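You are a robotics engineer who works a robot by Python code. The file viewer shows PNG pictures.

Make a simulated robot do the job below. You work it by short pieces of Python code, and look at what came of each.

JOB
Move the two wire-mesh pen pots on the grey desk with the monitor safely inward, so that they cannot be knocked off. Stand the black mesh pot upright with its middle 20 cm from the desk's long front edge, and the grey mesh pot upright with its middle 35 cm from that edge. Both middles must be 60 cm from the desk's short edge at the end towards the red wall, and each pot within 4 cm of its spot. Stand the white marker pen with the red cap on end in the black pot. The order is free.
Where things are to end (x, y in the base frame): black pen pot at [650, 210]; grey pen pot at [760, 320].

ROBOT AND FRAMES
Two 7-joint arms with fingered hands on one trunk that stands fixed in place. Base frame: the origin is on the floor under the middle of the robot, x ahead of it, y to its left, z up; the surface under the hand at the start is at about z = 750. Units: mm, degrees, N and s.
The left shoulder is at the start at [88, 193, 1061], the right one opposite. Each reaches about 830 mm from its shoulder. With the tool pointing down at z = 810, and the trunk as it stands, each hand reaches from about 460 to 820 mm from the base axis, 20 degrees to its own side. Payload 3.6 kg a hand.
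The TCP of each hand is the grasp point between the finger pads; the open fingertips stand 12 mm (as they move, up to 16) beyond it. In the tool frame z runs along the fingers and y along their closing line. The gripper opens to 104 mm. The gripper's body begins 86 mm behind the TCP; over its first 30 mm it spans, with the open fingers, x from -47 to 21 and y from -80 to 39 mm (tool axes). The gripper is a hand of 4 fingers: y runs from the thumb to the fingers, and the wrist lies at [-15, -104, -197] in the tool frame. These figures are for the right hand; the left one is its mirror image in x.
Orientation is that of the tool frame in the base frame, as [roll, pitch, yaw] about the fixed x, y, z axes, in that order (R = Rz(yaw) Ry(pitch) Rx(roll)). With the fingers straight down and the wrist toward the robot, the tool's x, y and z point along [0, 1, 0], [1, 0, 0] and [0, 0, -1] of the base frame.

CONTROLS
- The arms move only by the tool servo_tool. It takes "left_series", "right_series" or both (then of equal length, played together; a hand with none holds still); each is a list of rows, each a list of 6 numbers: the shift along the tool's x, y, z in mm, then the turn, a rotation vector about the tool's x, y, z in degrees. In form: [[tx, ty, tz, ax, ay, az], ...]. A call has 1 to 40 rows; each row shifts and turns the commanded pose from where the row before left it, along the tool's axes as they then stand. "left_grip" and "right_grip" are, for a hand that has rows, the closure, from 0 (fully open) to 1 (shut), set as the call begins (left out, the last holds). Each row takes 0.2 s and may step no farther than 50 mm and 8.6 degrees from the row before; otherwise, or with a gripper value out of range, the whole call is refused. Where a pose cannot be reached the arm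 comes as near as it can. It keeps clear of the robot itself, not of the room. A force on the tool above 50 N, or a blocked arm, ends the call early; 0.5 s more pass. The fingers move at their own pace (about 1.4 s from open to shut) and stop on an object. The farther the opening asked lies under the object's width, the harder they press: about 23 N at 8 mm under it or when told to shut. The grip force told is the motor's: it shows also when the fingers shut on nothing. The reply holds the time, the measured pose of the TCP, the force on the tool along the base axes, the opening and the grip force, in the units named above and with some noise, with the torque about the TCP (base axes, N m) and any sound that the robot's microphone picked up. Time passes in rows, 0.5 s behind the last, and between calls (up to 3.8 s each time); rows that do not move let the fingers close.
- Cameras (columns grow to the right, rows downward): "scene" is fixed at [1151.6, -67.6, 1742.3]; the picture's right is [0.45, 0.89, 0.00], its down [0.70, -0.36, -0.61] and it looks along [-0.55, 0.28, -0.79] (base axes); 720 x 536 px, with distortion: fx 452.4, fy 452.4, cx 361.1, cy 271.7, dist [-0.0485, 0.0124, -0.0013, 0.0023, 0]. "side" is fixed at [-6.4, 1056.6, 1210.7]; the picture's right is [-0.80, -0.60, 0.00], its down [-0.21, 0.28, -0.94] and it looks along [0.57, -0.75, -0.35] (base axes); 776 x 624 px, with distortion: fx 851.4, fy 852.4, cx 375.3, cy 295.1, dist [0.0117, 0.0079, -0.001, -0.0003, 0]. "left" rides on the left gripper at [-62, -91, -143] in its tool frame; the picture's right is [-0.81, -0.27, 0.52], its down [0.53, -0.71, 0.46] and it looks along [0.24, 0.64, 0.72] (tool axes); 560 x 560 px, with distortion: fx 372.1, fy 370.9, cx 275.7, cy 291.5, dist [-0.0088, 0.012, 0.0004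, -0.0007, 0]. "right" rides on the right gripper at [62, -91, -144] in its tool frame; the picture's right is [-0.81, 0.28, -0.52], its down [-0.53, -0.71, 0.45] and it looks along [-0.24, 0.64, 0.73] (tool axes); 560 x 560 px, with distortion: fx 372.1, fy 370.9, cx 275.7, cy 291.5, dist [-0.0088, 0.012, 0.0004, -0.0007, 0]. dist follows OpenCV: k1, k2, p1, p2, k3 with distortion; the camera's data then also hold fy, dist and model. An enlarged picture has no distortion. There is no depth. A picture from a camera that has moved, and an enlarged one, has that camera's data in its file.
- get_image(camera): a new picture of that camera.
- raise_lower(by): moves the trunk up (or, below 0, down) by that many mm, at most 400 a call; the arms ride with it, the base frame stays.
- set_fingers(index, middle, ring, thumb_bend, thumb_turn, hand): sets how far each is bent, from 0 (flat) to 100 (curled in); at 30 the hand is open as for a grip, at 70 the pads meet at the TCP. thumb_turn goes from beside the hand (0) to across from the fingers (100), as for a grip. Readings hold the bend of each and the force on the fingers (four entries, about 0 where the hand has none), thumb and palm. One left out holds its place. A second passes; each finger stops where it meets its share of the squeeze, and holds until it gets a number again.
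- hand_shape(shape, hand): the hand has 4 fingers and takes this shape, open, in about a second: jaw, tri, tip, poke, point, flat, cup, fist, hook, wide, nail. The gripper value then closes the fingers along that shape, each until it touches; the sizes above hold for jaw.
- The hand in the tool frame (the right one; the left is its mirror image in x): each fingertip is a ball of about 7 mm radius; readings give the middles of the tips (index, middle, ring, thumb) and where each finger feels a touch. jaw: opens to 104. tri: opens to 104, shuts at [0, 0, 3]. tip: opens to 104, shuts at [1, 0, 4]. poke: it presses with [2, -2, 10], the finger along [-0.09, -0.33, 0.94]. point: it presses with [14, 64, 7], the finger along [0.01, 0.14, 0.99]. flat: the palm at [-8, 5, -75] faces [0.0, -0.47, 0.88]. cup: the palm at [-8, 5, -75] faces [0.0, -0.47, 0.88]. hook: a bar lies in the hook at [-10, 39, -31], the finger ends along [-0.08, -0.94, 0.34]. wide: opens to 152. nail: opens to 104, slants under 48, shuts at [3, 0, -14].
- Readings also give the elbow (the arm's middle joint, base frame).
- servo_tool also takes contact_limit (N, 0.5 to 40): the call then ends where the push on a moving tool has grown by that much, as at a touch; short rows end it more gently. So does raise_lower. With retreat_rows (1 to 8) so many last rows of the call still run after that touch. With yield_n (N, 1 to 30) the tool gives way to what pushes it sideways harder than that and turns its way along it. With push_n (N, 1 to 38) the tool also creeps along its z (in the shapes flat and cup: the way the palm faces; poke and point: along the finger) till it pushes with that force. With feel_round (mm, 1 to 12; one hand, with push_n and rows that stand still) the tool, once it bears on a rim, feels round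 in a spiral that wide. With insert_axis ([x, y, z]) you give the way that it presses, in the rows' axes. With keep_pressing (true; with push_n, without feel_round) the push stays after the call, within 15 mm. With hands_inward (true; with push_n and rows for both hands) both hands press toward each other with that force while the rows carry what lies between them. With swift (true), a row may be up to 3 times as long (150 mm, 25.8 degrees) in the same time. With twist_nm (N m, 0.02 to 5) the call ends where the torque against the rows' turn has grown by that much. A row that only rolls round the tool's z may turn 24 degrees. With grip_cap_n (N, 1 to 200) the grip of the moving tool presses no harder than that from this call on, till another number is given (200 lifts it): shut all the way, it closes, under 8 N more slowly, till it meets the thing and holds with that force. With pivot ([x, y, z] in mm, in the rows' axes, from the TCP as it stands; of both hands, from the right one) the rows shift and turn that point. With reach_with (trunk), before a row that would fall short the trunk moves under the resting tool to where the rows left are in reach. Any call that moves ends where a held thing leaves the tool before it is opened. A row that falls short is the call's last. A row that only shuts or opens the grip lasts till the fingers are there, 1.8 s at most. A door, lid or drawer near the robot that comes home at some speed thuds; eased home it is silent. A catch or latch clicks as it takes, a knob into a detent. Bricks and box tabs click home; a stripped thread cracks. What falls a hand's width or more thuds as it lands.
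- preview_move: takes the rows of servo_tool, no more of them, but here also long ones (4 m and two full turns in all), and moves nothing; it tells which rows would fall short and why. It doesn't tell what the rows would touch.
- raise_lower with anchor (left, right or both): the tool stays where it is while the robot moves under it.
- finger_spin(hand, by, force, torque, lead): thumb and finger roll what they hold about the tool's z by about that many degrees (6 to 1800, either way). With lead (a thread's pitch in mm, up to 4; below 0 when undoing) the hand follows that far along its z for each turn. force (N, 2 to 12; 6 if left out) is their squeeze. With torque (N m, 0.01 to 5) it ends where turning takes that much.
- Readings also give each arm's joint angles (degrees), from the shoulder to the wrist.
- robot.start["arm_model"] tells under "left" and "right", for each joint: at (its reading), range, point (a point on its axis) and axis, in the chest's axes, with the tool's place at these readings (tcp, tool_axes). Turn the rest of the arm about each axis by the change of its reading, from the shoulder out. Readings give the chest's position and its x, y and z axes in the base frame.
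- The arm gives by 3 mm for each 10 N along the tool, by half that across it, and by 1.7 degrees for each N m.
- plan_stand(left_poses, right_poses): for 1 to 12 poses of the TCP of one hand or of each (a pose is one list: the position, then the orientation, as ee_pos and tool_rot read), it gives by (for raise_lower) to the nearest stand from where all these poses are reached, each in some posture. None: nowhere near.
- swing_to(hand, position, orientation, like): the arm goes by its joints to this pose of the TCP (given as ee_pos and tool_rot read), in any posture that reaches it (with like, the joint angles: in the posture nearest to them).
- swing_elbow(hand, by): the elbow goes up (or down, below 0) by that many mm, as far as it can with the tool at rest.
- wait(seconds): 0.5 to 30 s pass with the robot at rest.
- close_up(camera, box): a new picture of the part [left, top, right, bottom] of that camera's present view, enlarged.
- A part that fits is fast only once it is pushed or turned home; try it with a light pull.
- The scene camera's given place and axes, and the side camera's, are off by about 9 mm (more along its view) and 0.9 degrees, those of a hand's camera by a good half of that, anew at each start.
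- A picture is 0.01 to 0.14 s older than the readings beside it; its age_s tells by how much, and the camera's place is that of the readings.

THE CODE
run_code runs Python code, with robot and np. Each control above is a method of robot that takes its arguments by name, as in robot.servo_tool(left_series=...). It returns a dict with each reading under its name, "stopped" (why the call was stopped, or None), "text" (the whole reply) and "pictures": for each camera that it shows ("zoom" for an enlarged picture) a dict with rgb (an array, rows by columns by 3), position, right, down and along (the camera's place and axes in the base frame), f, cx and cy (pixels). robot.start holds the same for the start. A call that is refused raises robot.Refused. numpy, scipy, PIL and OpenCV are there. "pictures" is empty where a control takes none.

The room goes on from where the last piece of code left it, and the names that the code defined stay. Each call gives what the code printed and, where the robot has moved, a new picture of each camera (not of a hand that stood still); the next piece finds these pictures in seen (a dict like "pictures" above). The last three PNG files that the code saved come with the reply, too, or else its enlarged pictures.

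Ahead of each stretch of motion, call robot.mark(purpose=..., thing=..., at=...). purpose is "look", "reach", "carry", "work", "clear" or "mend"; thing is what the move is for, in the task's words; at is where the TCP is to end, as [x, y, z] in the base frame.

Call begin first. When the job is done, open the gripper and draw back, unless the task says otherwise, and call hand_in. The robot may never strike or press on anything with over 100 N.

Request:
begin()

```text
The code runs in /workdir/runs/start0.
time: 0.0
left_ee_pos: [304.3, 412.8, 1118.2]
left_tool_rot: [179.9, 0.0, 90.0]
left_ft_force: [-0.1, 0.2, 0.4]
left_moment: [0.01, 0.01, 0.01]
left_width: 103.5
left_grasp_force: 0.1
left_shape: jaw
left_bend: [30.0, 30.0, 30.0, 30.0, 97.0]
left_finger forces: [0.0, 0.0, 0.0, 0.1, 0.0, 0.1]
left_fingertips: [[-6.3, 57.7, 3.1], [11.9, 58.8, 4.7], [28.3, 60.0, -0.3], [0.2, -58.8, 2.7]]
left_joint angles: [-7.6, 84.3, 107.3, 116.6, 102.3, -115.2, 23.5]
left_elbow: [81.5, 504.1, 1063.0]
right_ee_pos: [586.8, 7.7, 1061.0]
right_tool_rot: [179.9, 0.1, 90.0]
right_ft_force: [0.0, -0.1, 0.1]
right_moment: [0.0, 0.01, 0.0]
right_width: 103.7
right_grasp_force: 0.1
right_shape: jaw
right_bend: [30.0, 30.0, 30.0, 30.0, 97.0]
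right_finger forces: [0.0, 0.0, 0.1, 0.0, 0.0, 0.0]
right_fingertips: [[5.7, 57.7, 3.2], [-11.1, 58.8, 4.0], [-27.2, 58.7, -0.1], [0.2, -59.0, 2.5]]
right_joint angles: [138.4, 16.4, -71.5, 86.5, -113.4, 99.3, -115.5]
right_elbow: [386.2, -253.9, 1143.9]
trunk travel left (down, up): [-290.0, 246.0]
chest position: [71.9, -0.9, 1072.0]
chest axes: [[0.8217, -0.0002, -0.5699], [0.0002, 1.0, 0.0], [0.5699, -0.0001, 0.8217]]
at 0 s; pictures: scene, right, left, side
```

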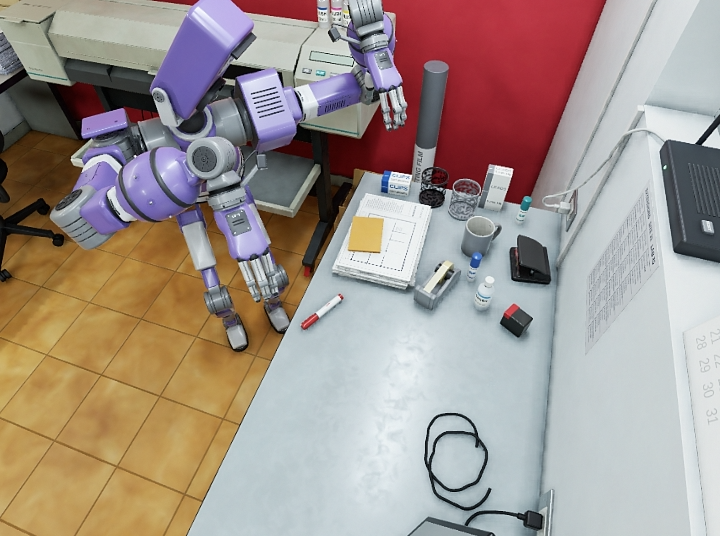

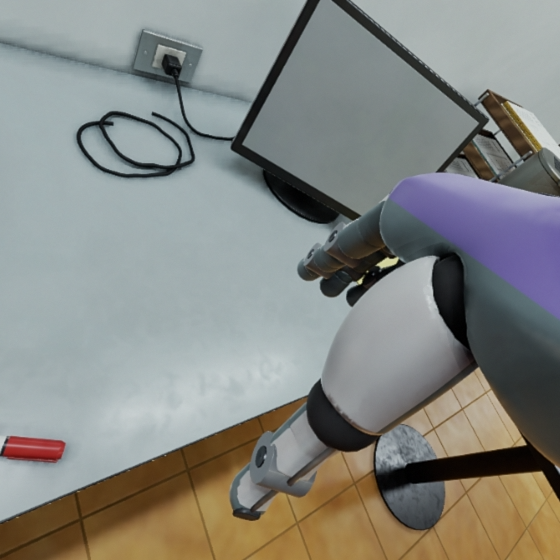

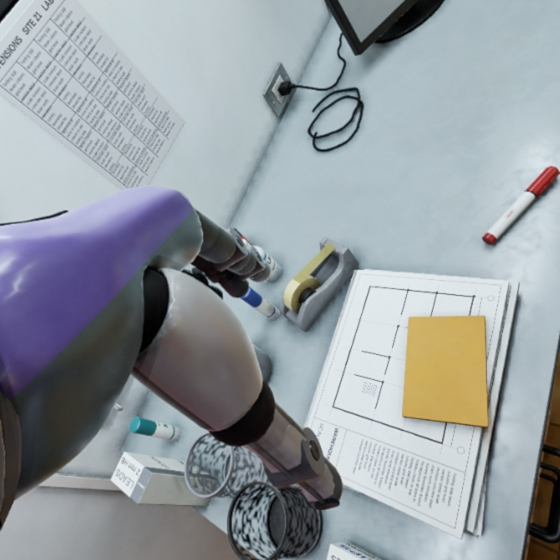

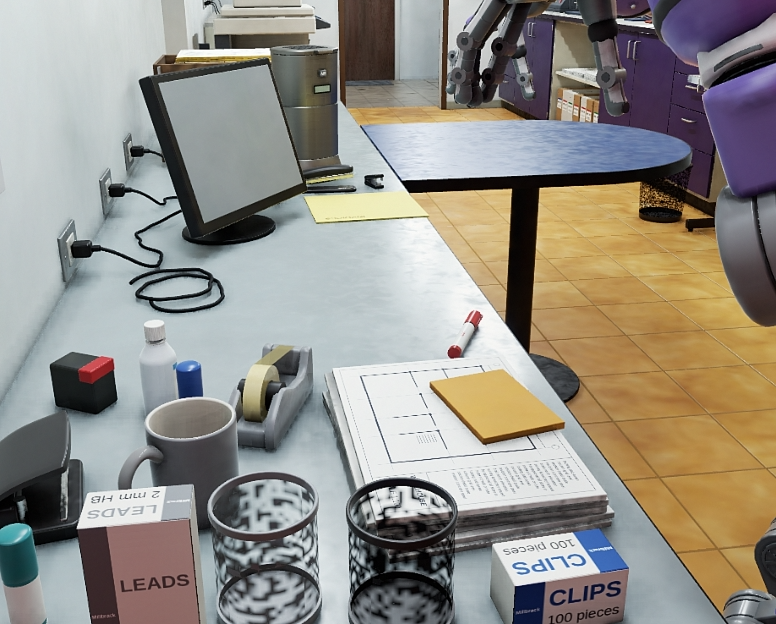

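```python
import numpy as np, cv2, json
from PIL import Image
print(robot.start.keys())
print(robot.start['arm_model'])
for k,v in robot.start['pictures'].items():
    print(k,{a:(b if a!='rgb' else b.shape) for a,b in v.items()})
z1=robot.close_up(camera='scene',box=[370,140,550,275])
z2=robot.close_up(camera='scene',box=[270,250,410,355])
z3=robot.close_up(camera='side',box=[170,430,500,624])
for z in (z1,z2,z3):
    print({a:(b if a!='rgb' else b.shape) for a,b in z['pictures']['zoom'].items()})
```

```text
dict_keys(['stopped', 'text', 'time', 'left_ee_pos', 'left_tool_rot', 'left_ft_force', 'left_moment', 'left_width', 'left_grasp_force', 'left_shape', 'left_bend', 'left_finger forces', 'left_fingertips', 'left_joint angles', 'left_elbow', 'right_ee_pos', 'right_tool_rot', 'right_ft_force', 'right_moment', 'right_width', 'right_grasp_force', 'right_shape', 'right_bend', 'right_finger forces', 'right_fingertips', 'right_joint angles', 'right_elbow', 'trunk travel left (down, up)', 'chest position', 'chest axes', 'pictures', 'arm_model'])
{'left': {'at': [-7.64, 84.31, 107.27, 116.61, 102.31, -115.17, 23.48], 'range': [[-66.0, 170.0], [-23.0, 147.0], [-147.0, 147.0], [2.0, 144.0], [-164.0, 164.0], [-115.0, 115.0], [-172.0, 172.0]], 'point': [[20.0, 124.6, 0.0], [20.0, 192.6, 0.0], [18.8, 285.7, -9.2], [11.0, 505.8, -2.0], [-4.8, 499.7, 93.1], [-33.1, 429.0, 273.6], [19.2, 429.0, 256.3]], 'axis': [[0.0, -1.0, 0.0], [0.9911, 0.0, -0.133], [0.0132, -0.9951, 0.0983], [0.9857, 0.0294, 0.1658], [0.1441, 0.3611, -0.9213], [-0.1253, -0.9169, -0.379], [-0.9497, 0.0003, 0.3131]], 'slides': [False, False, False, False, False, False, False], 'tcp': [165.2, 414.0, 171.0], 'tool_axes': [[0.0005, 1.0, 0.0006], [0.8216, -0.0008, 0.57], [0.57, 0.0002, -0.8216]]}, 'right': {'at': [138.4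, 16.38, -71.52, 86.47, -113.39, 99.28, -115.5], 'range': [[-66.0, 170.0], [-23.0, 147.0], [-147.0, 147.0], [2.0, 144.0], [-164.0, 164.0], [-115.0, 115.0], [-172.0, 172.0]], 'point': [[20.0, -124.6, 0.0], [20.0, -192.6, 0.0], [79.6, -219.0, 67.2], [217.0, -254.1, 235.8], [233.8, -181.8, 297.8], [229.8, -7.3, 386.7], [282.1, -7.4, 369.5]], 'axis': [[0.0, -1.0, 0.0], [0.7478, 0.0, -0.6639], [0.637, -0.282, 0.7175], [-0.7686, -0.3042, 0.5628], [-0.0202, 0.8908, 0.4539], [-0.2817, 0.4305, -0.8575], [0.95, -0.0003, -0.3123]], 'slides': [False, False, False, False, False, False, False], 'tcp': [428.2, 7.6, 284.3], 'tool_axes': [[0.0003, 1.0, -0.0001], [0.8211, -0.0001, 0.5707], [0.5707, -0.0003, -0.8211]]}}
scene {'position': array([1151.6,  -67.6, 1742.3]), 'right': array([0.454, 0.891, 0.   ]), 'down': array([ 0.7034, -0.3584, -0.6139]), 'along': array([-0.547 ,  0.2787, -0.7894]), 'f': 452.4, 'cx': 361.1, 'cy': 271.7, 'fy': 452.4, 'dist': array([-0.0485,  0.0124, -0.0013,  0.0023,  0.    ]), 'model': 'radial', 'age_s': 0.095, 'rgb': (536, 720, 3)}
right {'position': array([ 494.5,   69.3, 1207. ]), 'right': array([ 0.275 , -0.8093,  0.5189]), 'down': array([-0.713 , -0.5338, -0.4546]), 'along': array([ 0.645 , -0.245 , -0.7239]), 'f': 372.1, 'cx': 275.7, 'cy': 291.5, 'fy': 370.9, 'dist': array([-0.0088,  0.012 ,  0.0004, -0.0007,  0.    ]), 'model': 'radial', 'age_s': 0.086, 'rgb': (560, 560, 3)}
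left {'position': array([ 212.8,  350.9, 1261.5]), 'right': array([-0.2754, -0.811 , -0.5162]), 'down': array([-0.7134,  0.5324, -0.4558]), 'along': array([ 0.6444,  0.2426, -0.7252]), 'f': 372.1, 'cx': 275.7, 'cy': 291.5, 'fy': 370.9, 'dist': array([-0.0088,  0.012 ,  0.0004, -0.0007,  0.    ]), 'model': 'radial', 'age_s': 0.086, 'rgb': (560, 560, 3)}
side {'position': array([  -6.4, 1056.6, 1210.7]), 'right': array([-0.7965, -0.6047,  0.    ]), 'down': array([-0.212 ,  0.2792, -0.9365]), 'along': array([ 0.5663, -0.7459, -0.3506]), 'f': 851.4, 'cx': 375.3, 'cy': 295.1, 'fy': 852.4, 'dist': array([ 0.0117,  0.0079, -0.001 , -0.0003,  0.    ]), 'model': 'radial', 'age_s': 0.074, 'rgb': (624, 776, 3)}
{'position': array([1151.6,  -67.6, 1742.3]), 'right': array([0.454, 0.891, 0.   ]), 'down': array([ 0.7034, -0.3584, -0.6139]), 'along': array([-0.547 ,  0.2787, -0.7894]), 'f': 1793.4, 'cx': -35.0, 'cy': 526.5, 'age_s': 0.095, 'rgb': (540, 720, 3)}
{'position': array([1151.6,  -67.6, 1742.3]), 'right': array([0.454, 0.891, 0.   ]), 'down': array([ 0.7034, -0.3584, -0.6139]), 'along': array([-0.547 ,  0.2787, -0.7894]), 'f': 2315.8, 'cx': 469.0, 'cy': 111.2, 'age_s': 0.095, 'rgb': (540, 720, 3)}
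{'position': array([  -6.4, 1056.6, 1210.7]), 'right': array([-0.7965, -0.6047,  0.    ]), 'down': array([-0.212 ,  0.2792, -0.9365]), 'along': array([ 0.5663, -0.7459, -0.3506]), 'f': 2003.1, 'cx': 482.5, 'cy': -149.8, 'age_s': 0.074, 'rgb': (628, 776, 3)}
at 0 s; pictures: 002_zoom.png, 003_zoom.png, 004_zoom.png
```

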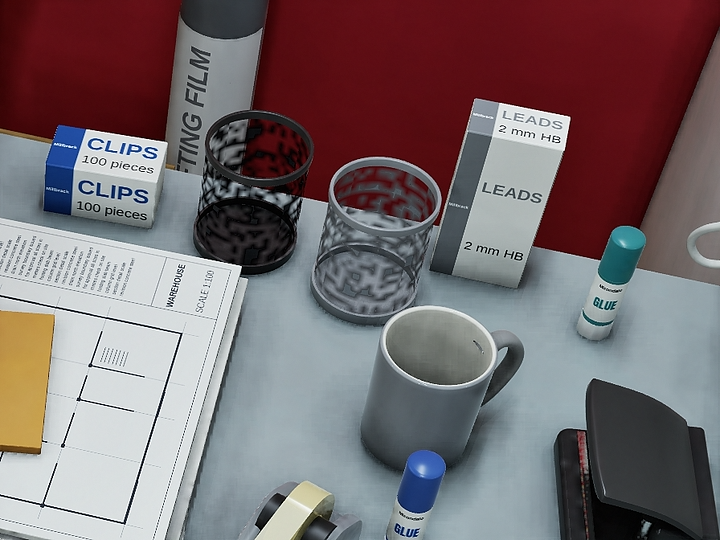

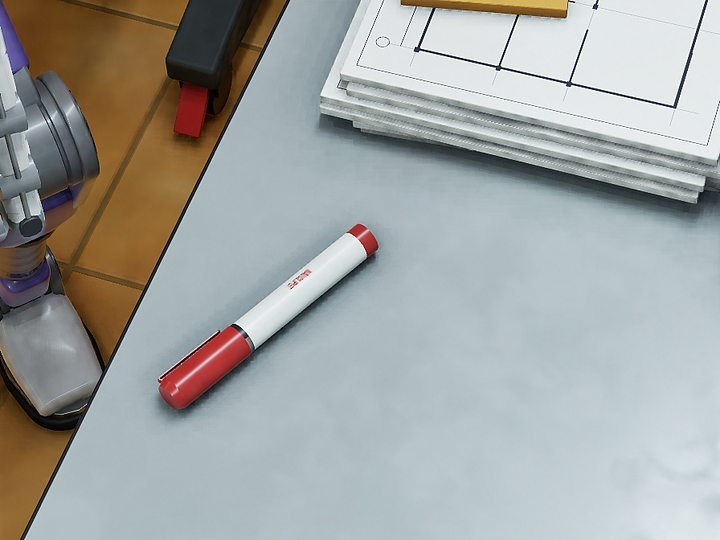

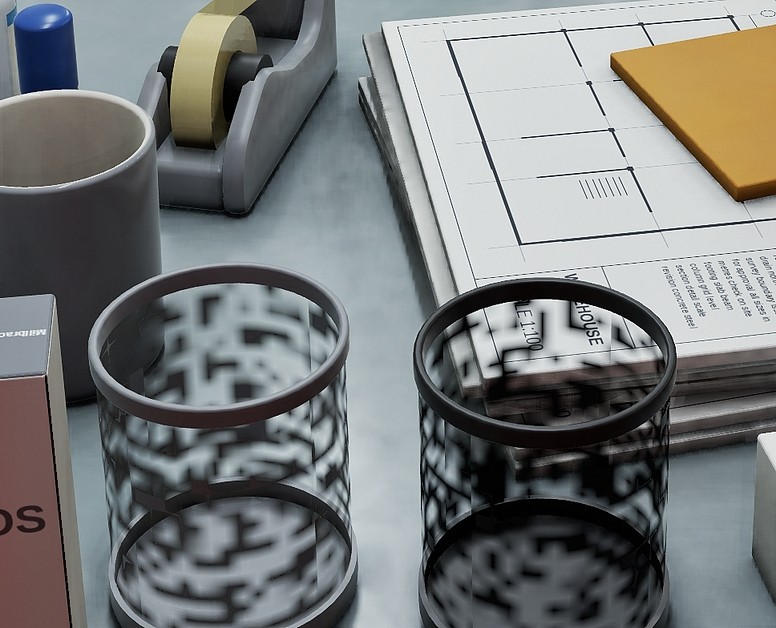

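```python
from scipy.spatial.transform import Rotation as Rot
from scipy.optimize import least_squares
np.set_printoptions(precision=1,suppress=True,linewidth=150)
def K(c): return np.array([[c['f'],0,c['cx']],[0,c.get('fy',c['f']),c['cy']],[0,0,1.]])
def ray(c,u,v):
    d=c.get('dist',None)
    if d is None: x,y=(u-c['cx'])/c['f'],(v-c['cy'])/c.get('fy',c['f'])
    else: x,y=cv2.undistortPoints(np.array([[[u,v]]],float),K(c),np.array(d,float))[0,0]
    r=x*np.array(c['right'])+y*np.array(c['down'])+np.array(c['along'])
    return np.array(c['position'],float), r/np.linalg.norm(r)
def onz(c,u,v,z):
    p,r=ray(c,u,v); return p+r*(z-p[2])/r[2]
def proj(c,P):
    P=np.atleast_2d(np.array(P,float))-np.array(c['position'])
    Q=np.stack([P@c['right'],P@c['down'],P@c['along']],1)
    d=c.get('dist',None); d=np.zeros(5) if d is None else np.array(d,float)
    return cv2.projectPoints(Q,np.zeros(3),np.zeros(3),K(c),d)[0][:,0]
def tri(obs):
    A=np.zeros((3,3));b=np.zeros(3);L=[]
    for c,u,v in obs:
        p,r=ray(c,u,v);M=np.eye(3)-np.outer(r,r);A+=M;b+=M@p;L.append((p,M))
    X=np.linalg.solve(A,b)
    return X,[round(float(np.linalg.norm(M@(X-p))),1) for p,M in L]
S0=robot.start['pictures']; sc,sd,lc,rc=S0['scene'],S0['side'],S0['left'],S0['right']
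Z1,Z2,Z3=[z['pictures']['zoom'] for z in (z1,z2,z3)]
print('black rim',tri([(Z1,259,148),(Z3,545,359)]))
print('grey rim',tri([(Z1,384,195),(Z3,219,342)]))
print('black bottom',onz(Z1,245,237,750),'grey bottom',onz(Z1,364,286,750))
print('marker',onz(Z2,368,236,759),onz(Z2,170,398,759))
print('marker tri',tri([(Z2,368,236),(sd,454,352),(lc,489,239)]),tri([(Z2,170,398),(sd,477,315),(lc,555,171)]))
print('front edge',[onz(sc,u,v,750) for u,v in [(365,172),(300,302),(240,424),(188,533)]])
print('front edge side',[onz(sd,u,v,750) for u,v in [(722,620),(530,355),(430,217)]])
print('short edge',[onz(Z1,u,v,750) for u,v in [(30,134),(180,170),(315,198),(560,252),(680,275)]])
print('mug',onz(Z1,417,420,750), 'leads',onz(Z1,430,268,750),onz(Z1,517,288,750))
im=cv2.cvtColor(sc['rgb'],cv2.COLOR_RGB2BGR).copy()
for P in ([650,210,750],[760,320,750]):
    u,v=proj(sc,P)[0]; cv2.circle(im,(int(u),int(v)),4,(0,0,255),1)
cv2.imwrite('a.png',cv2.resize(im,None,fx=1.6,fy=1.6))
```

```text
black rim (array([301.5, 617.8, 838.8]), [0.4, 0.4])
grey rim (array([389.3, 672.7, 838.8]), [1.3, 1.3])
black bottom [304.  616.2 750. ] grey bottom [393.3 669.2 750. ]
marker [519.3 196.  759. ] [562.5  67.9 759. ]
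marker tri (array([519.9, 195.3, 758.3]), [1.1, 1.8, 2.0]) (array([561.8,  68.3, 757.4]), [0.2, 0.5, 0.7])
front edge [array([ 91.8, 486.9, 750. ]), array([481.1,  92.5, 750. ]), array([ 723.8, -152. ,  750. ]), array([ 886.1, -312.3,  750. ])]
front edge side [array([ 99.5, 479.5, 750. ]), array([443.5, 131.6, 750. ]), array([ 923.5, -353. ,  750. ])]
short edge [array([114.7, 522.3, 750. ]), array([211.3, 611.6, 750. ]), array([290.8, 692.1, 750. ]), array([432.4, 830.1, 750. ]), array([496. , 897.7, 750. ])]
mug [526.5 623.7 750. ] leads [400.3 727.2 750. ] [449.5 774.5 750. ]
at 0 s; pictures: a.png
```

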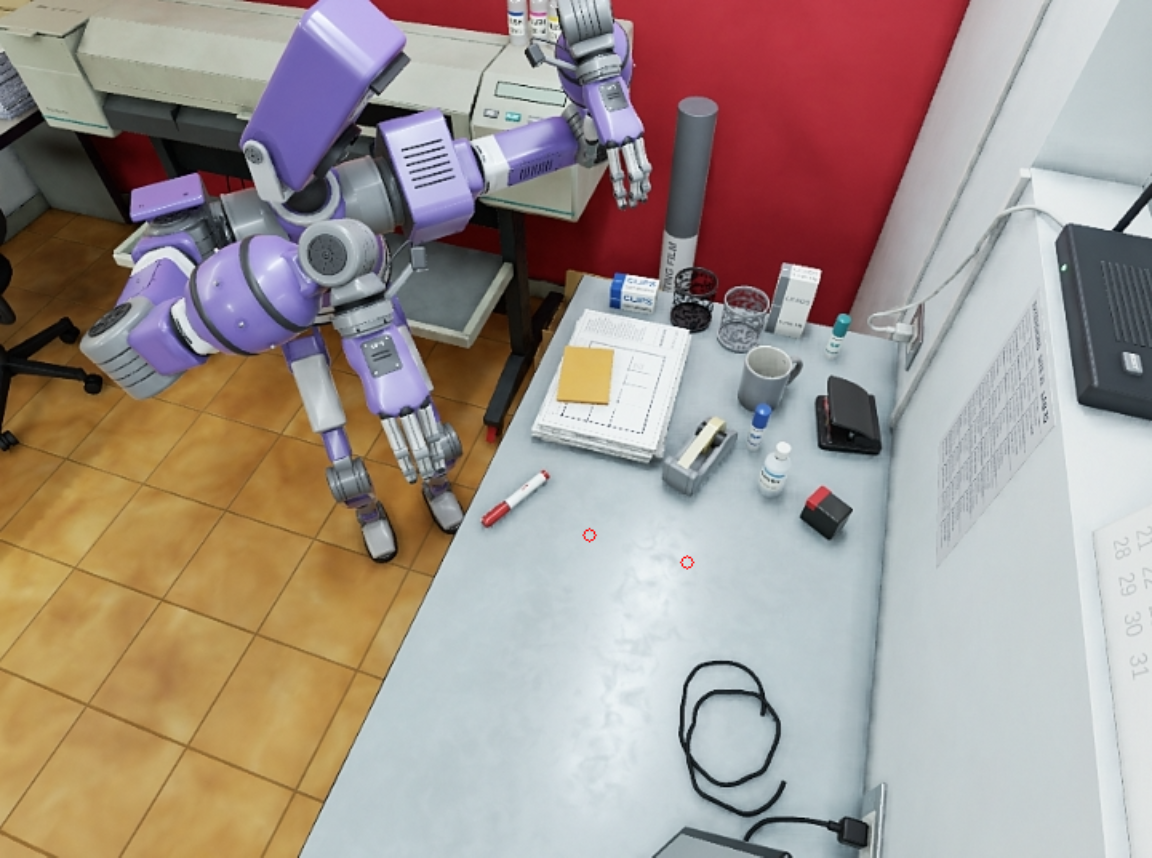

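```python
def fitcirc(obs,x0):
    def res(p):
        out=[]
        for c,pts in obs:
            for u,v in pts:
                P=onz(c,u,v,p[2]); out.append(np.hypot(*(P[:2]-p[:2]))-p[3])
        return out
    r=least_squares(res,x0); return r.x,np.round(r.fun,1)
za=robot.close_up(camera='scene',box=[405,155,495,225])['pictures']['zoom']
zb=robot.close_up(camera='left',box=[170,410,350,560])['pictures']['zoom']
zc=robot.close_up(camera='scene',box=[320,20,560,230])['pictures']['zoom']
print('tube top ray',ray(sc,436,66),'low',ray(sc,424,165))
for z in (900,950,1000,1050,1100,1150): 
    P=onz(sc,436,66,z); a=onz(sc,424,66,z); b=onz(sc,448,67,z)
    print(z,P,'n',(P[0]+P[1]-575)/1.414,'e',(401-P[1]+P[0])/1.414,'dia',np.linalg.norm(a-b))
print('wall foot',onz(sc,335,175,0),onz(sc,85,140,0))
```

```text
tube top ray (array([1151.6,  -67.6, 1742.3]), array([-0.7,  0.5, -0.5])) low (array([1151.6,  -67.6, 1742.3]), array([-0.6,  0.5, -0.6]))
900 [-164.8  913.   900. ] n 122.46174673070841 e -478.6448094284633 dia 88.26698748296378
950 [-86.7 854.8 950. ] n 136.5606405171354 e -382.2140692340368 dia 83.02734676807802
1000 [  -8.5  796.6 1000. ] n 150.65953430356262 e -285.78332903961024 dia 77.78770605319244
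1050 [  69.6  738.4 1050. ] n 164.75842808998985 e -189.35258884518362 dia 72.54806533830663
1100 [ 147.8  680.1 1100. ] n 178.85732187641693 e -92.92184865075721 dia 67.30842462342106
1150 [ 225.9  621.9 1150. ] n 192.95621566284407 e 3.5088915436692822 dia 62.06878390853544
wall foot [-765.4  737.     0. ] [-1833.8  -561.6     0. ]
at 0 s; pictures: 005_zoom.png, 006_zoom.png, 007_zoom.png
```

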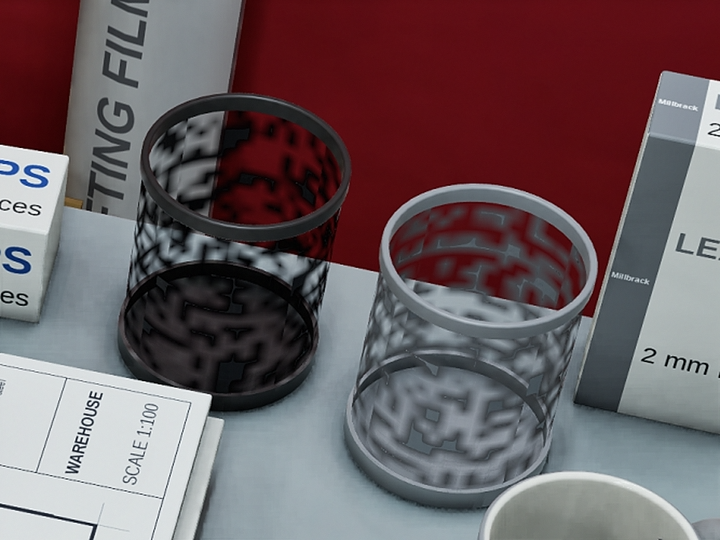

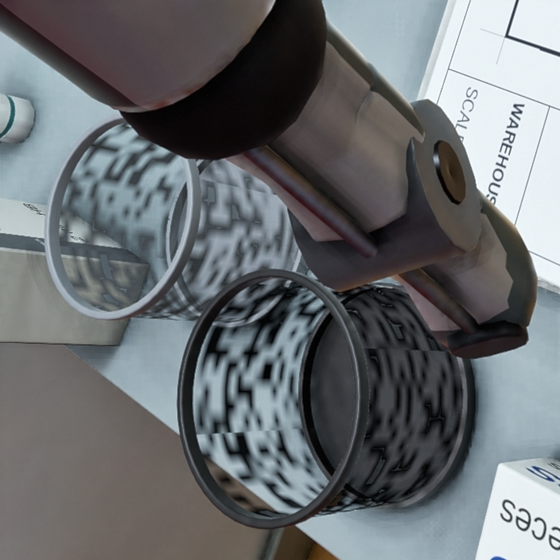

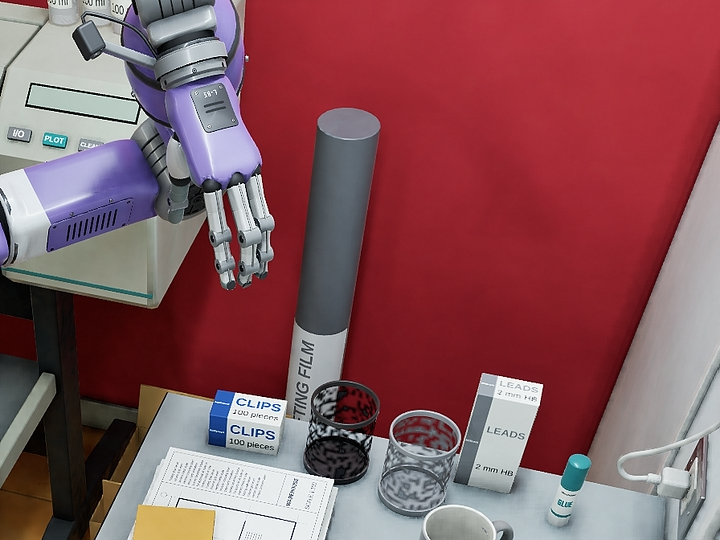

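```python
bl=[(za,[(141,150),(351,178),(240,93),(180,105),(305,110),(250,228),(185,210),(320,214)]),
    (Z3,[(414,360),(677,355),(545,279),(470,294),(625,294),(545,430)]),
    (zb,[(178,400),(370,400),(270,268),(275,528),(205,310),(335,490),(210,495)])]
gr=[(za,[(380,245),(598,270),(490,184),(425,194),(555,203),(490,327),(420,305),(565,312)]),
    (Z3,[(89,350),(349,330),(225,263),(140,284),(305,278),(220,413)]),
    (zb,[(46,225),(110,320),(200,205),(170,290),(75,155),(62,290)])]
for nm,o,x0 in (('black',bl,[302,617,839,40]),('grey',gr,[390,672,839,40])):
    print(nm,fitcirc(o,x0))
    for oo in o:
        f=lambda p:[np.hypot(*(onz(oo[0],u,v,839)[:2]-p[:2]))-p[2] for u,v in oo[1]]
        print('   ',least_squares(f,[x0[0],x0[1],40]).x)
print('leads top',tri([(Z1,474,99),(sd,193,527)]),tri([(Z1,466,131),(sd,193,484)]))
print('mug rim',tri([(Z1,439,347),(sd,190,418)]))
print('paper corner',tri([(Z1,241,267),(sd,374,503)]))
print('clips',tri([(Z1,167,142),(sd,514,586)]))
AM=robot.start['arm_model']
def T_of(r,h):
    return np.array(r[h+'_ee_pos'],float),Rot.from_euler('xyz',r[h+'_tool_rot'],degrees=True).as_matrix()
def fk(h,q,chest):
    m=AM[h];R=np.eye(3);t=np.zeros(3);pts=[]
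    for i in range(7):
        a=np.array(m['axis'][i]);a=a/np.linalg.norm(a);p=np.array(m['point'][i])
        pts.append(R@p+t)
        Ri=Rot.from_rotvec(a*np.radians(q[i]-m['at'][i])).as_matrix()
        t=R@(p-Ri@p)+t;R=R@Ri
    C,A=chest
    return C+A@(R@np.array(m['tcp'])+t),A@R@np.array(m['tool_axes']).T,[C+A@p for p in pts]
def chest_of(r): return np.array(r['chest position']),np.array(r['chest axes']).T
ch=chest_of(robot.start)
for h in ('left','right'):
    p,R,pts=fk(h,AM[h]['at'],ch);print(h,p,np.round(R,2).tolist(),np.array(pts))
```

```text
black (array([302.7, 616.6, 842. ,  40.7]), array([ 0.8,  0.7,  2.1,  1.4,  1.3, -2.4, -2.3, -1.1,  1.2,  0.7, -1.7, -2.3, -0.3,  1.5, -0.8,  4.2,  4.2, -3.5,  2.2, -1.3, -4.6]))
    [298.2 620.2  40.9]
    [303.9 614.2  41.3]
    [306.8 614.8  41.7]
grey (array([390.6, 670.8, 841. ,  40.9]), array([ 0.7,  0.7,  2.1,  0.7,  2.8, -1.4, -0.6, -1.5,  1.7, -0.8, -0.1,  0.9, -1.8,  1.8, -0.4, -4.4,  3.8,  0.5, -0. , -4.7]))
    [387.6 673.6  41.4]
    [393.1 670.5  41.6]
    [394.3 668.3  41.6]
leads top (array([365.4, 760.5, 879.3]), [0.0, 0.0]) (array([397. , 730.3, 883.4]), [1.5, 1.5])
mug rim (array([535.2, 616.2, 838.9]), [1.4, 1.4])
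paper corner (array([366.5, 566.9, 792. ]), [0.2, 0.2])
clips (array([219.9, 590. , 793.9]), [0.6, 0.6])
left [ 305.2  413.  1118.4] [[0.0, 1.0, 0.0], [1.0, -0.0, 0.0], [0.0, 0.0, -1.0]] [[  88.4  123.7 1060.6]
 [  88.4  191.7 1060.6]
 [  82.2  284.8 1053.7]
 [  79.9  504.9 1064.1]
 [ 121.1  498.8 1151.2]
 [ 200.7  428.1 1315.7]
 [ 233.8  428.1 1271.7]]
right [ 585.8    6.6 1061.6] [[0.0, 1.0, 0.0], [1.0, -0.0, -0.0], [-0.0, 0.0, -1.0]] [[  88.3 -125.5 1060.6]
 [  88.3 -193.5 1060.6]
 [ 175.6 -219.9 1081.9]
 [ 384.5 -255.1 1142.1]
 [ 433.7 -182.8 1183.5]
 [ 481.1   -8.3 1258.8]
 [ 514.3   -8.4 1214.8]]
at 0 s; pictures: none, as the robot has not moved
```

```python
from scipy.spatial.transform import Slerp
def Rdown(yaw): return Rot.from_euler('xyz',[180,0,90+yaw],degrees=True).as_matrix()
def rpy(R): return Rot.from_matrix(R).as_euler('xyz',degrees=True).tolist()
def pose(p,R): return [float(a) for a in p]+rpy(R)
def rows_from(p0,R0,poses):
    rows=[];p,R=np.array(p0,float),R0
    for q,S in poses:
        rows.append((R.T@(np.array(q)-p)).tolist()+Rot.from_matrix(R.T@S).as_rotvec(degrees=True).tolist());p,R=np.array(q,float),S
    return rows
def Rpen(phi,dip,idx_down=True):
    # tool z at azimuth phi, dip degrees below the horizontal; tool +x down (True) or up
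    f,d=np.radians(phi),np.radians(dip)
    z=np.array([np.cos(f)*np.cos(d),np.sin(f)*np.cos(d),-np.sin(d)])
    x=np.array([-np.cos(f)*np.sin(d),-np.sin(f)*np.sin(d),-np.cos(d)])*(1 if idx_down else -1)
    return np.stack([x,np.cross(z,x),z],1)
L=[pose([391,668,818],Rdown(0)),pose([391,668,950],Rdown(0)),pose([759,312,950],Rdown(8)),pose([759,312,818],Rdown(8)),pose([303,616,818],Rdown(45)),pose([651,207,818],Rdown(10))]
print(robot.plan_stand(left_poses=L)['text'])
r=robot.start
pl,Rl=T_of(r,'left');pr,Rr=T_of(r,'right')
seq=[([391,668,930],Rdown(0)),([391,668,818],Rdown(0)),([391,668,950],Rdown(0)),([759,312,950],Rdown(8)),([759,312,818],Rdown(8)),([759,312,920],Rdown(8)),([303,616,920],Rdown(45)),([303,616,818],Rdown(45)),([303,616,920],Rdown(45)),([651,207,920],Rdown(10)),([651,207,818],Rdown(10))]
print(robot.preview_move(left_series=rows_from(pl,Rl,seq))['text'])
for nm,seq in (('A',[([555,90,762],Rdown(18)),([555,90,850],Rdown(18)),([651,207,1000],Rpen(0,12)),([651,207,875],Rpen(0,12))]),
               ('A2',[([555,90,762],Rdown(18)),([555,90,850],Rdown(18)),([651,207,1000],Rpen(-25,12)),([651,207,875],Rpen(-25,12))]),
               ('B',[([527,175,762],Rdown(18)),([527,175,850],Rdown(18)),([651,207,1000],Rpen(85,12,False)),([651,207,875],Rpen(85,12,False))])):
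    print(nm,robot.preview_move(right_series=rows_from(pr,Rr,seq))['text'])
```

```text
by: None
left hand would fall short: row 4, 5, 6 (row 4: joint 2 at its end (1 is at the shoulder); short by 9.0 mm and 0.0 degrees; another posture of the arm reaches the last pose; with reach_with the robot looks for a place from which the rows are in reach)
left fingertips at the last pose, as now bent (base frame): [[709.0, 212.0, 815.0], [707.0, 229.0, 814.0], [705.0, 246.0, 818.0], [593.0, 198.0, 816.0]]
A right hand would fall short: row 3, 4 (row 3: joint 5 at its end (1 is at the shoulder); short by 12.0 mm and 6.0 degrees; another posture of the arm reaches the last pose; with reach_with the robot looks for a place from which the rows are in reach)
right fingertips at the last pose, as now bent (base frame): [[652.0, 265.0, 870.0], [656.0, 266.0, 886.0], [656.0, 266.0, 904.0], [652.0, 148.0, 876.0]]
A2 every row is in reach
right fingertips at the last pose, as now bent (base frame): [[676.0, 259.0, 870.0], [680.0, 258.0, 886.0], [680.0, 258.0, 904.0], [627.0, 153.0, 876.0]]
B every row is in reach
right fingertips at the last pose, as now bent (base frame): [[708.0, 206.0, 882.0], [709.0, 204.0, 865.0], [708.0, 196.0, 849.0], [591.0, 214.0, 876.0]]
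at 0 s; pictures: scene, side
```

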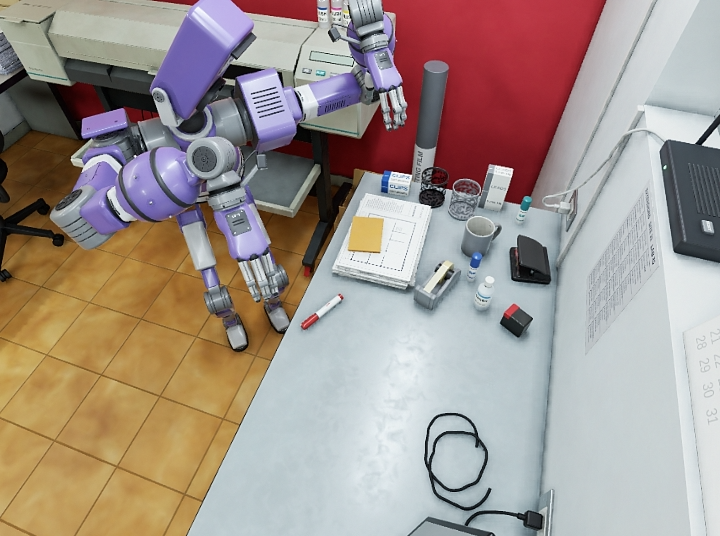

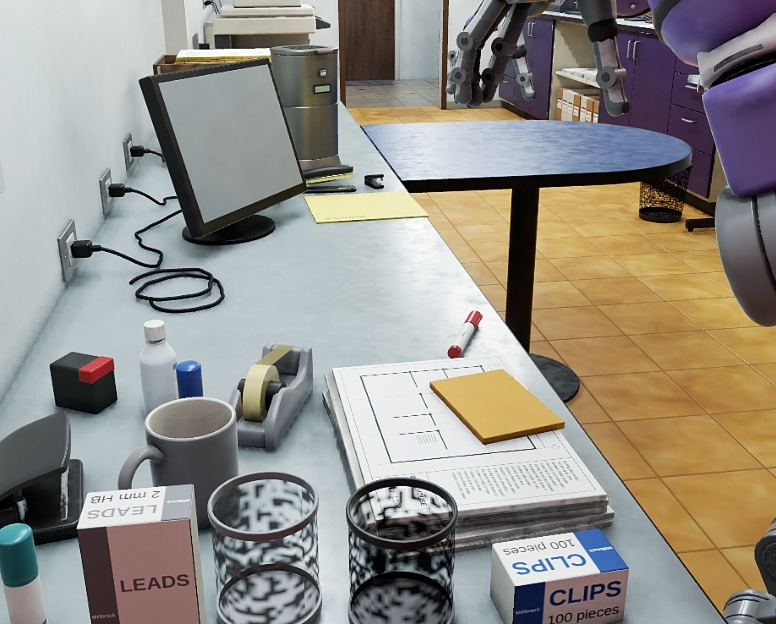

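```python
def Rt(yaw,tilt):  # fingers lean forward (along tool +y) by tilt
    return Rdown(yaw)@Rot.from_euler('x',-tilt,degrees=True).as_matrix()
print(np.round(Rt(0,10),2))
for z in (818,860,900,950):
    print(z,robot.plan_stand(left_poses=[pose([759,312,z],Rdown(10))])['text'], robot.plan_stand(left_poses=[pose([391,668,z],Rdown(0))])['text'])
for tilt in (0,5,8,12):
  for yaw in (0,10,20):
    seq=[([391,668,930],Rt(0,tilt)),([391,668,818],Rt(0,tilt)),([391,668,945],Rt(0,tilt)),([600,450,945],Rt(yaw,tilt)),([700,350,930],Rt(yaw,tilt)),([757,313,860],Rt(yaw,tilt)),([757,313,818],Rt(yaw,tilt)),([757,313,870],Rt(yaw,tilt))]
    print(tilt,yaw,robot.preview_move(left_series=rows_from(pl,Rl,seq))['text'].split('\n')[0])
```

```text
[[ 0.   1.   0.2]
 [ 1.  -0.  -0. ]
 [ 0.   0.2 -1. ]]
818 by: -200.0 by: -100.0
860 by: -100.0 by: 0.0
900 by: -100.0 by: 0.0
950 by: None by: 0.0
0 0 every row is in reach
0 10 every row is in reach
0 20 left hand would fall short: row 6, 7, 8 (row 6: joint 2 at its end (1 is at the shoulder); short by 6.0 mm and 0.0 degrees; another posture of the arm reaches the last pose; with reach_with the robot looks for a place from which the rows are in reach)
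5 0 every row is in reach
5 10 every row is in reach
5 20 every row is in reach
8 0 every row is in reach
8 10 every row is in reach
8 20 every row is in reach
12 0 every row is in reach
12 10 every row is in reach
12 20 every row is in reach
at 0 s; pictures: scene, side
```

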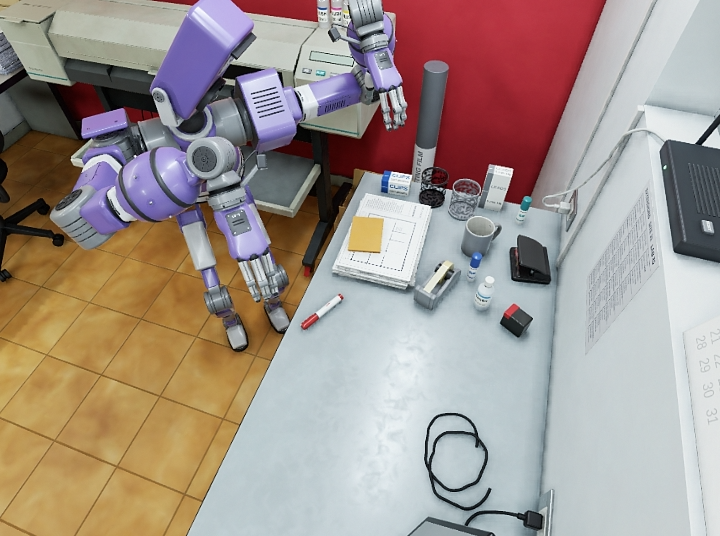

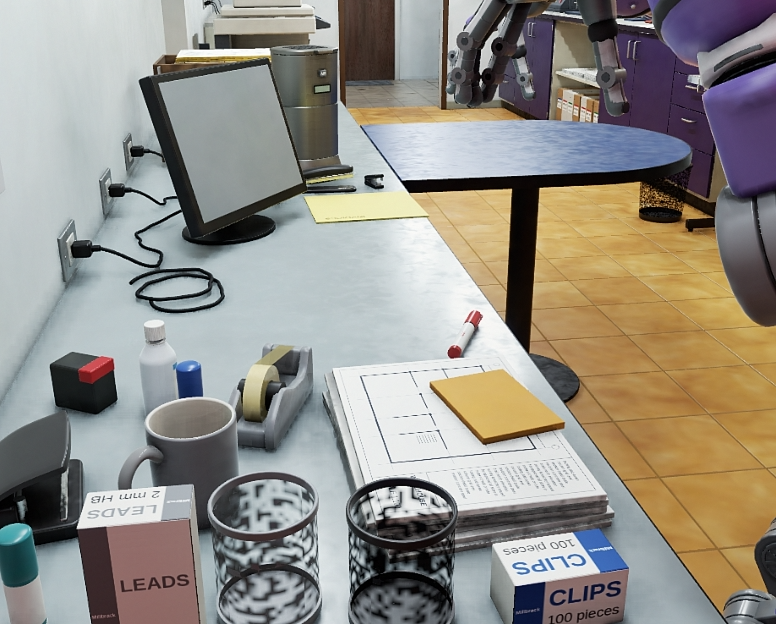

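```python
from scipy.interpolate import CubicSpline, PchipInterpolator
state={'r':robot.start}
def path(p0,R0,wps,vmax=42,wmax=7.5,ease=(3,3),n=None):
    P=np.array([p0]+[w[0] for w in wps],float);Rs=Rot.from_matrix([R0]+[w[1] for w in wps])
    seg=[max(np.linalg.norm(P[i+1]-P[i])/vmax,np.degrees((Rs[i].inv()*Rs[i+1]).magnitude())/wmax,1e-3) for i in range(len(wps))]
    t=np.r_[0,np.cumsum(seg)]
    sp=PchipInterpolator(t,P);sl=Slerp(t,Rs)
    tt=np.linspace(0,t[-1],600);PP=sp(tt);RR=sl(tt)
    ds=np.maximum(np.linalg.norm(np.diff(PP,axis=0),axis=1)/vmax,np.degrees((RR[:-1].inv()*RR[1:]).magnitude())/wmax)+1e-9
    s=np.r_[0,np.cumsum(ds)]
    def prof(N):
        k=np.arange(N);return np.minimum(1,np.minimum((k+1)/(ease[0]+.0) if ease[0] else 1,(N-k)/(ease[1]+.0) if ease[1] else 1))*np.ones(N)
    N=1
    while prof(N).sum()<s[-1]:N+=1
    if n:N=max(N,n)
    w=prof(N);u=np.cumsum(w)/w.sum()*s[-1]
    tu=np.clip(np.interp(u,s,tt),0,t[-1])
    return [(sp(a),sl(a).as_matrix()) for a in tu]
def mk(h,wps,**k):
    p,R=T_of(state['r'],h);return rows_from(p,R,path(p,R,wps,**k))
def show(r,hs=('left','right')):
    state['r']=r
    print('t',r['time'],'stopped',r['stopped'])
    for h in hs:
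        print(h,{k:r.get(h+'_'+k) for k in ('ee_pos','tool_rot','ft_force','moment','width','grasp_force','finger forces','fingertips','joint angles','elbow')})
    print('chest',r['chest position'],[l for l in r['text'].split('\n') if 'sound' in l.lower() or 'short' in l.lower()])
GREY=np.array([391,671.]);BLACK=np.array([303,616.])
Rg=Rt(0,5)
rows=mk('left',[([370,610,985],Rg),([391,666,895],Rg)])
print(len(rows),robot.preview_move(left_series=rows)['text'])
robot.mark(purpose='reach',thing='grey mesh pen pot',at=[391,666,817])
show(robot.servo_tool(left_series=rows,left_grip=0),['left'])
```

```text
11 every row is in reach
left fingertips at the last pose, as now bent (base frame): [[450.0, 661.0, 898.0], [451.0, 678.0, 897.0], [451.0, 695.0, 901.0], [333.0, 667.0, 889.0]]
t 2.6 stopped None
left {'ee_pos': [389.6, 667.1, 895.9], 'tool_rot': [175.2, 0.2, 89.9], 'ft_force': [-0.2, 0.0, -0.1], 'moment': [-0.04, 0.02, -0.01], 'width': 103.5, 'grasp_force': 0.0, 'finger forces': [0.1, 0.0, 0.1, 0.0, 0.1, 0.0], 'fingertips': [[-6.3, 57.7, 3.1], [11.9, 58.8, 4.7], [28.3, 60.0, -0.3], [0.2, -58.8, 2.7]], 'joint angles': [-13.0, 74.8, 68.4, 71.0, 97.1, -70.1, -35.4], 'elbow': [52.8, 501.5, 1013.6]}
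chest [71.4, -0.0, 1073.9] []
at 3 s; pictures: scene, left, side
```

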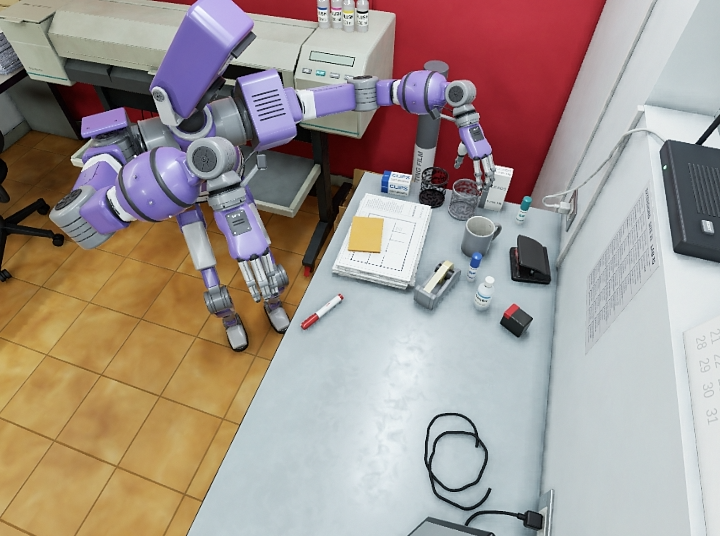

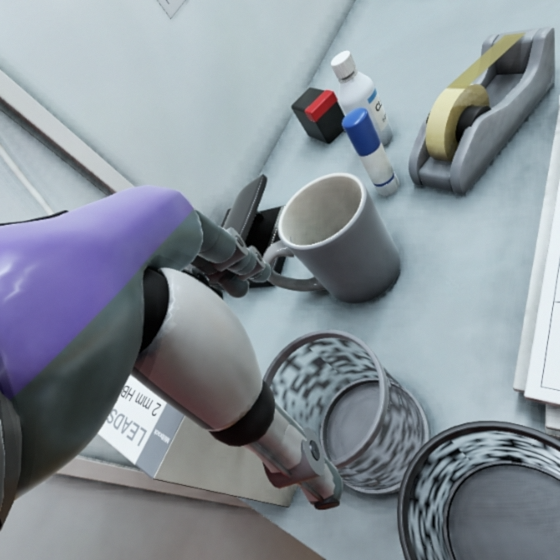

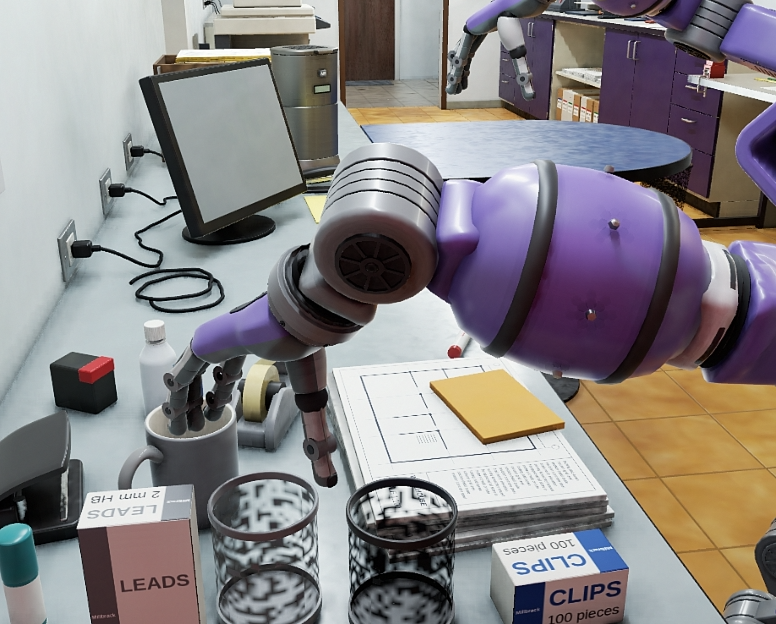

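```python
L1=seen['left']
def overlay(c,items,name,s=2):
    im=cv2.resize(cv2.cvtColor(c['rgb'],cv2.COLOR_RGB2BGR),None,fx=s,fy=s,interpolation=cv2.INTER_CUBIC)
    for P in items:
        for u,v in proj(c,P): cv2.circle(im,(int((u+.5)*s),int((v+.5)*s)),1,(0,0,255),-1)
    cv2.imwrite(name,im)
def circ(x,y,z,r,n=60):
    a=np.linspace(0,2*np.pi,n,endpoint=False);return np.stack([x+r*np.cos(a),y+r*np.sin(a),z+0*a],1)
overlay(L1,[circ(*GREY,841,41),circ(*BLACK,841,41),circ(*GREY,752,41),np.array([[397,730,883],[535,616,839]])],'a.png')
r=state['r'];p,R=T_of(r,'left');tips=np.array(r['left_fingertips'])@R.T+p
overlay(seen['side'],[tips,circ(*GREY,841,41)],'b.png',1.5)
```

```text
at 3 s; pictures: a.png, b.png
```

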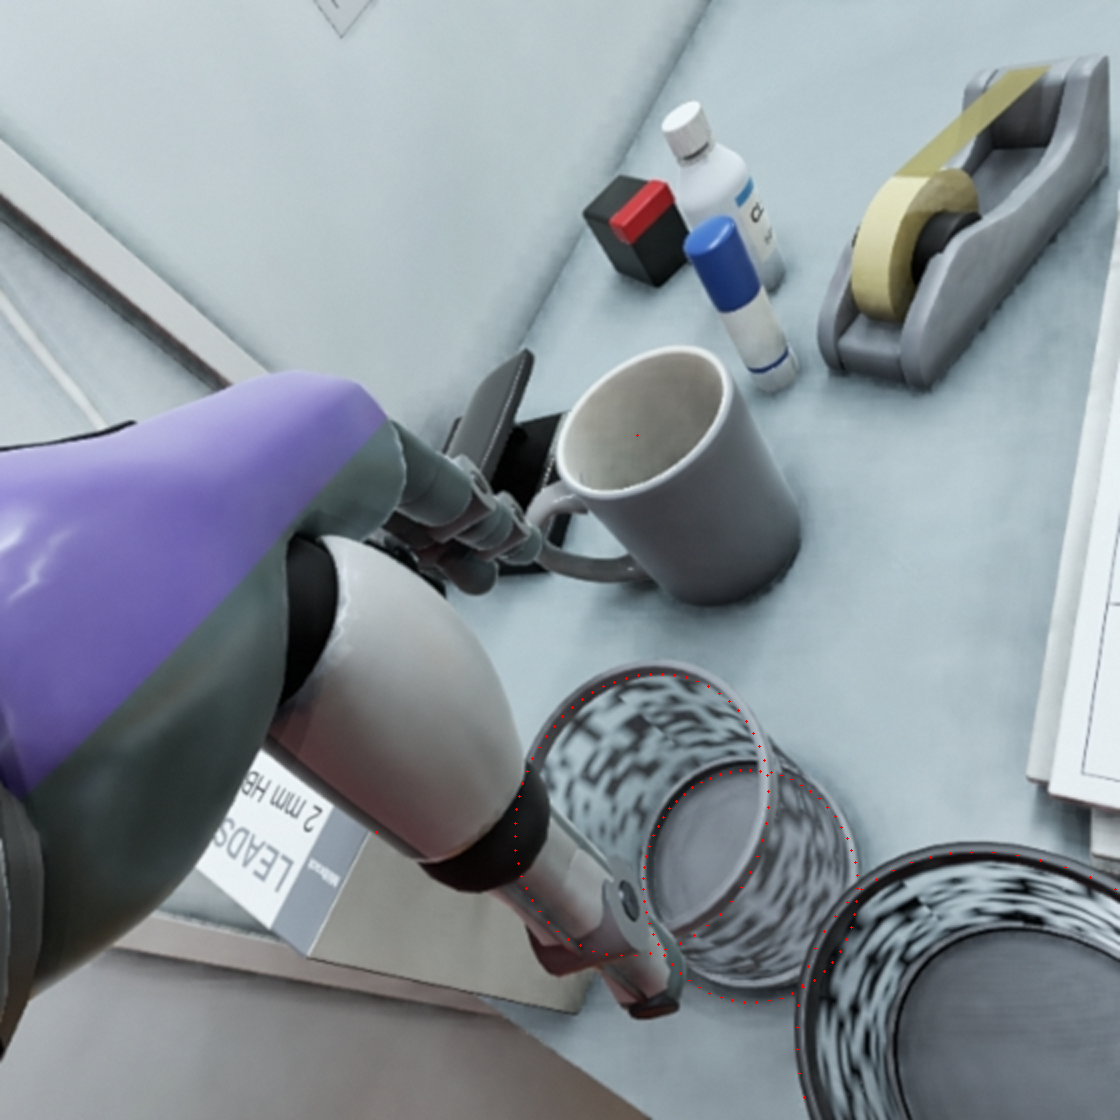

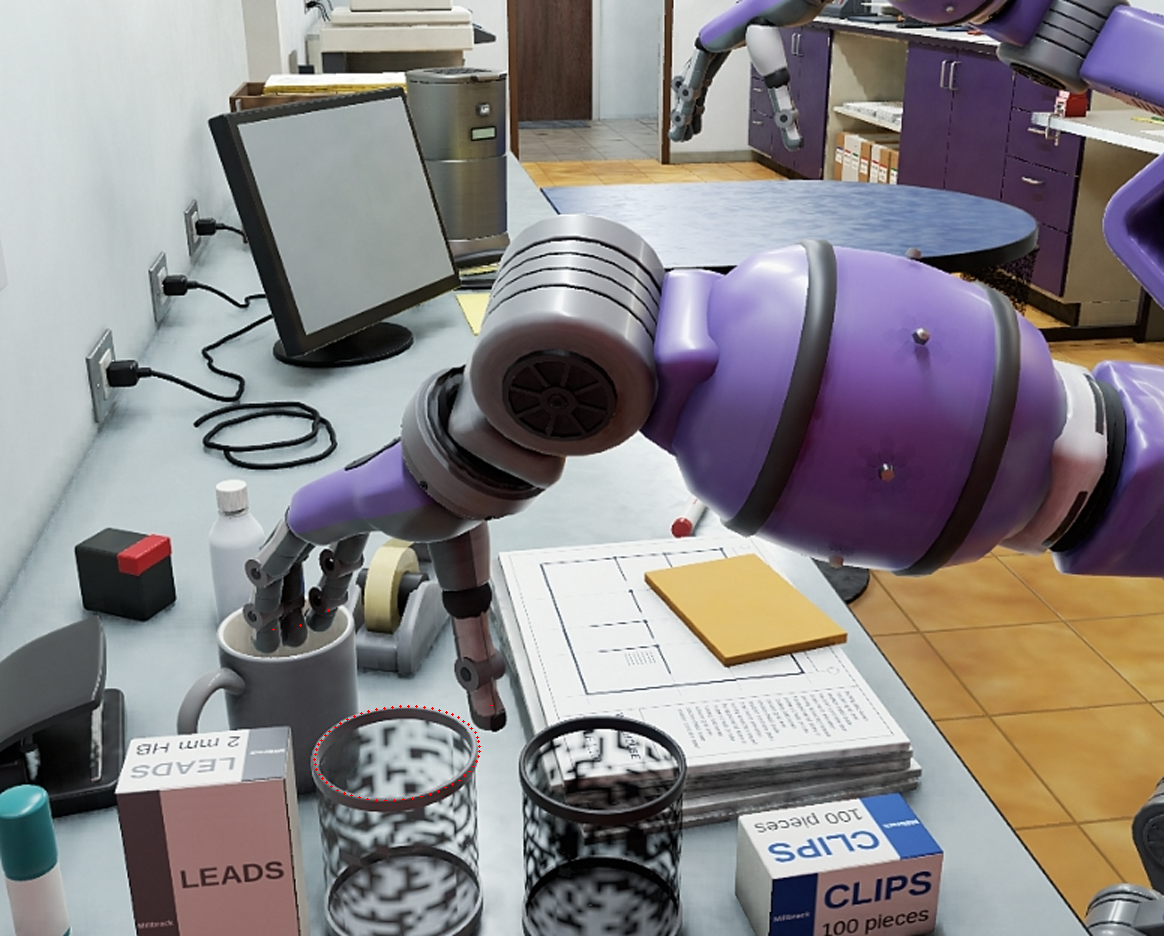

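```python
Rg=Rt(-10,5)
rows=mk('left',[([391.8,664.8,858],Rg),([391.8,664.8,817],Rg)],vmax=25,wmax=5,ease=(2,3))
print(len(rows),robot.preview_move(left_series=rows)['text'])
r=robot.servo_tool(left_series=rows);show(r,['left'])
if r['stopped'] is None and np.linalg.norm(r['left_ft_force'])<2 and max(r['left_finger forces'])<1:
    show(robot.servo_tool(left_series=[[0]*6],left_grip=1,grip_cap_n=12),['left'])
```

```text
6 every row is in reach
left fingertips at the last pose, as now bent (base frame): [[450.0, 649.0, 819.0], [454.0, 666.0, 818.0], [457.0, 682.0, 822.0], [336.0, 675.0, 810.0]]
t 4.1 stopped None
left {'ee_pos': [393.3, 663.5, 816.2], 'tool_rot': [175.0, -0.3, 80.1], 'ft_force': [0.7, -0.5, -0.7], 'moment': [0.0, -0.04, 0.0], 'width': 103.5, 'grasp_force': 0.0, 'finger forces': [0.0, 0.0, 0.0, 0.0, 0.0, 0.0], 'fingertips': [[-6.3, 57.7, 3.1], [11.9, 58.8, 4.7], [28.3, 60.0, -0.3], [0.2, -58.8, 2.7]], 'joint angles': [-15.9, 77.5, 53.7, 62.6, 115.7, -61.3, -56.5], 'elbow': [63.8, 501.9, 1017.9]}
chest [72.7, -0.4, 1069.7] []
t 8.0 stopped None
left {'ee_pos': [393.2, 663.5, 816.5], 'tool_rot': [175.0, -0.3, 80.1], 'ft_force': [0.4, -0.3, -0.5], 'moment': [0.02, 0.0, 0.0], 'width': 0.0, 'grasp_force': 8.1, 'finger forces': [0.0, 0.1, 0.0, 0.0, 0.0, 0.0], 'fingertips': [[-6.0, 4.5, 3.7], [11.0, 3.9, 3.8], [27.7, 4.0, 0.0], [0.2, -8.2, 3.4]], 'joint angles': [-15.9, 77.4, 53.8, 62.7, 115.6, -61.3, -56.4], 'elbow': [63.8, 501.9, 1017.9]}
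chest [72.7, -0.5, 1069.7] []
at 8 s; pictures: scene, left, side
```

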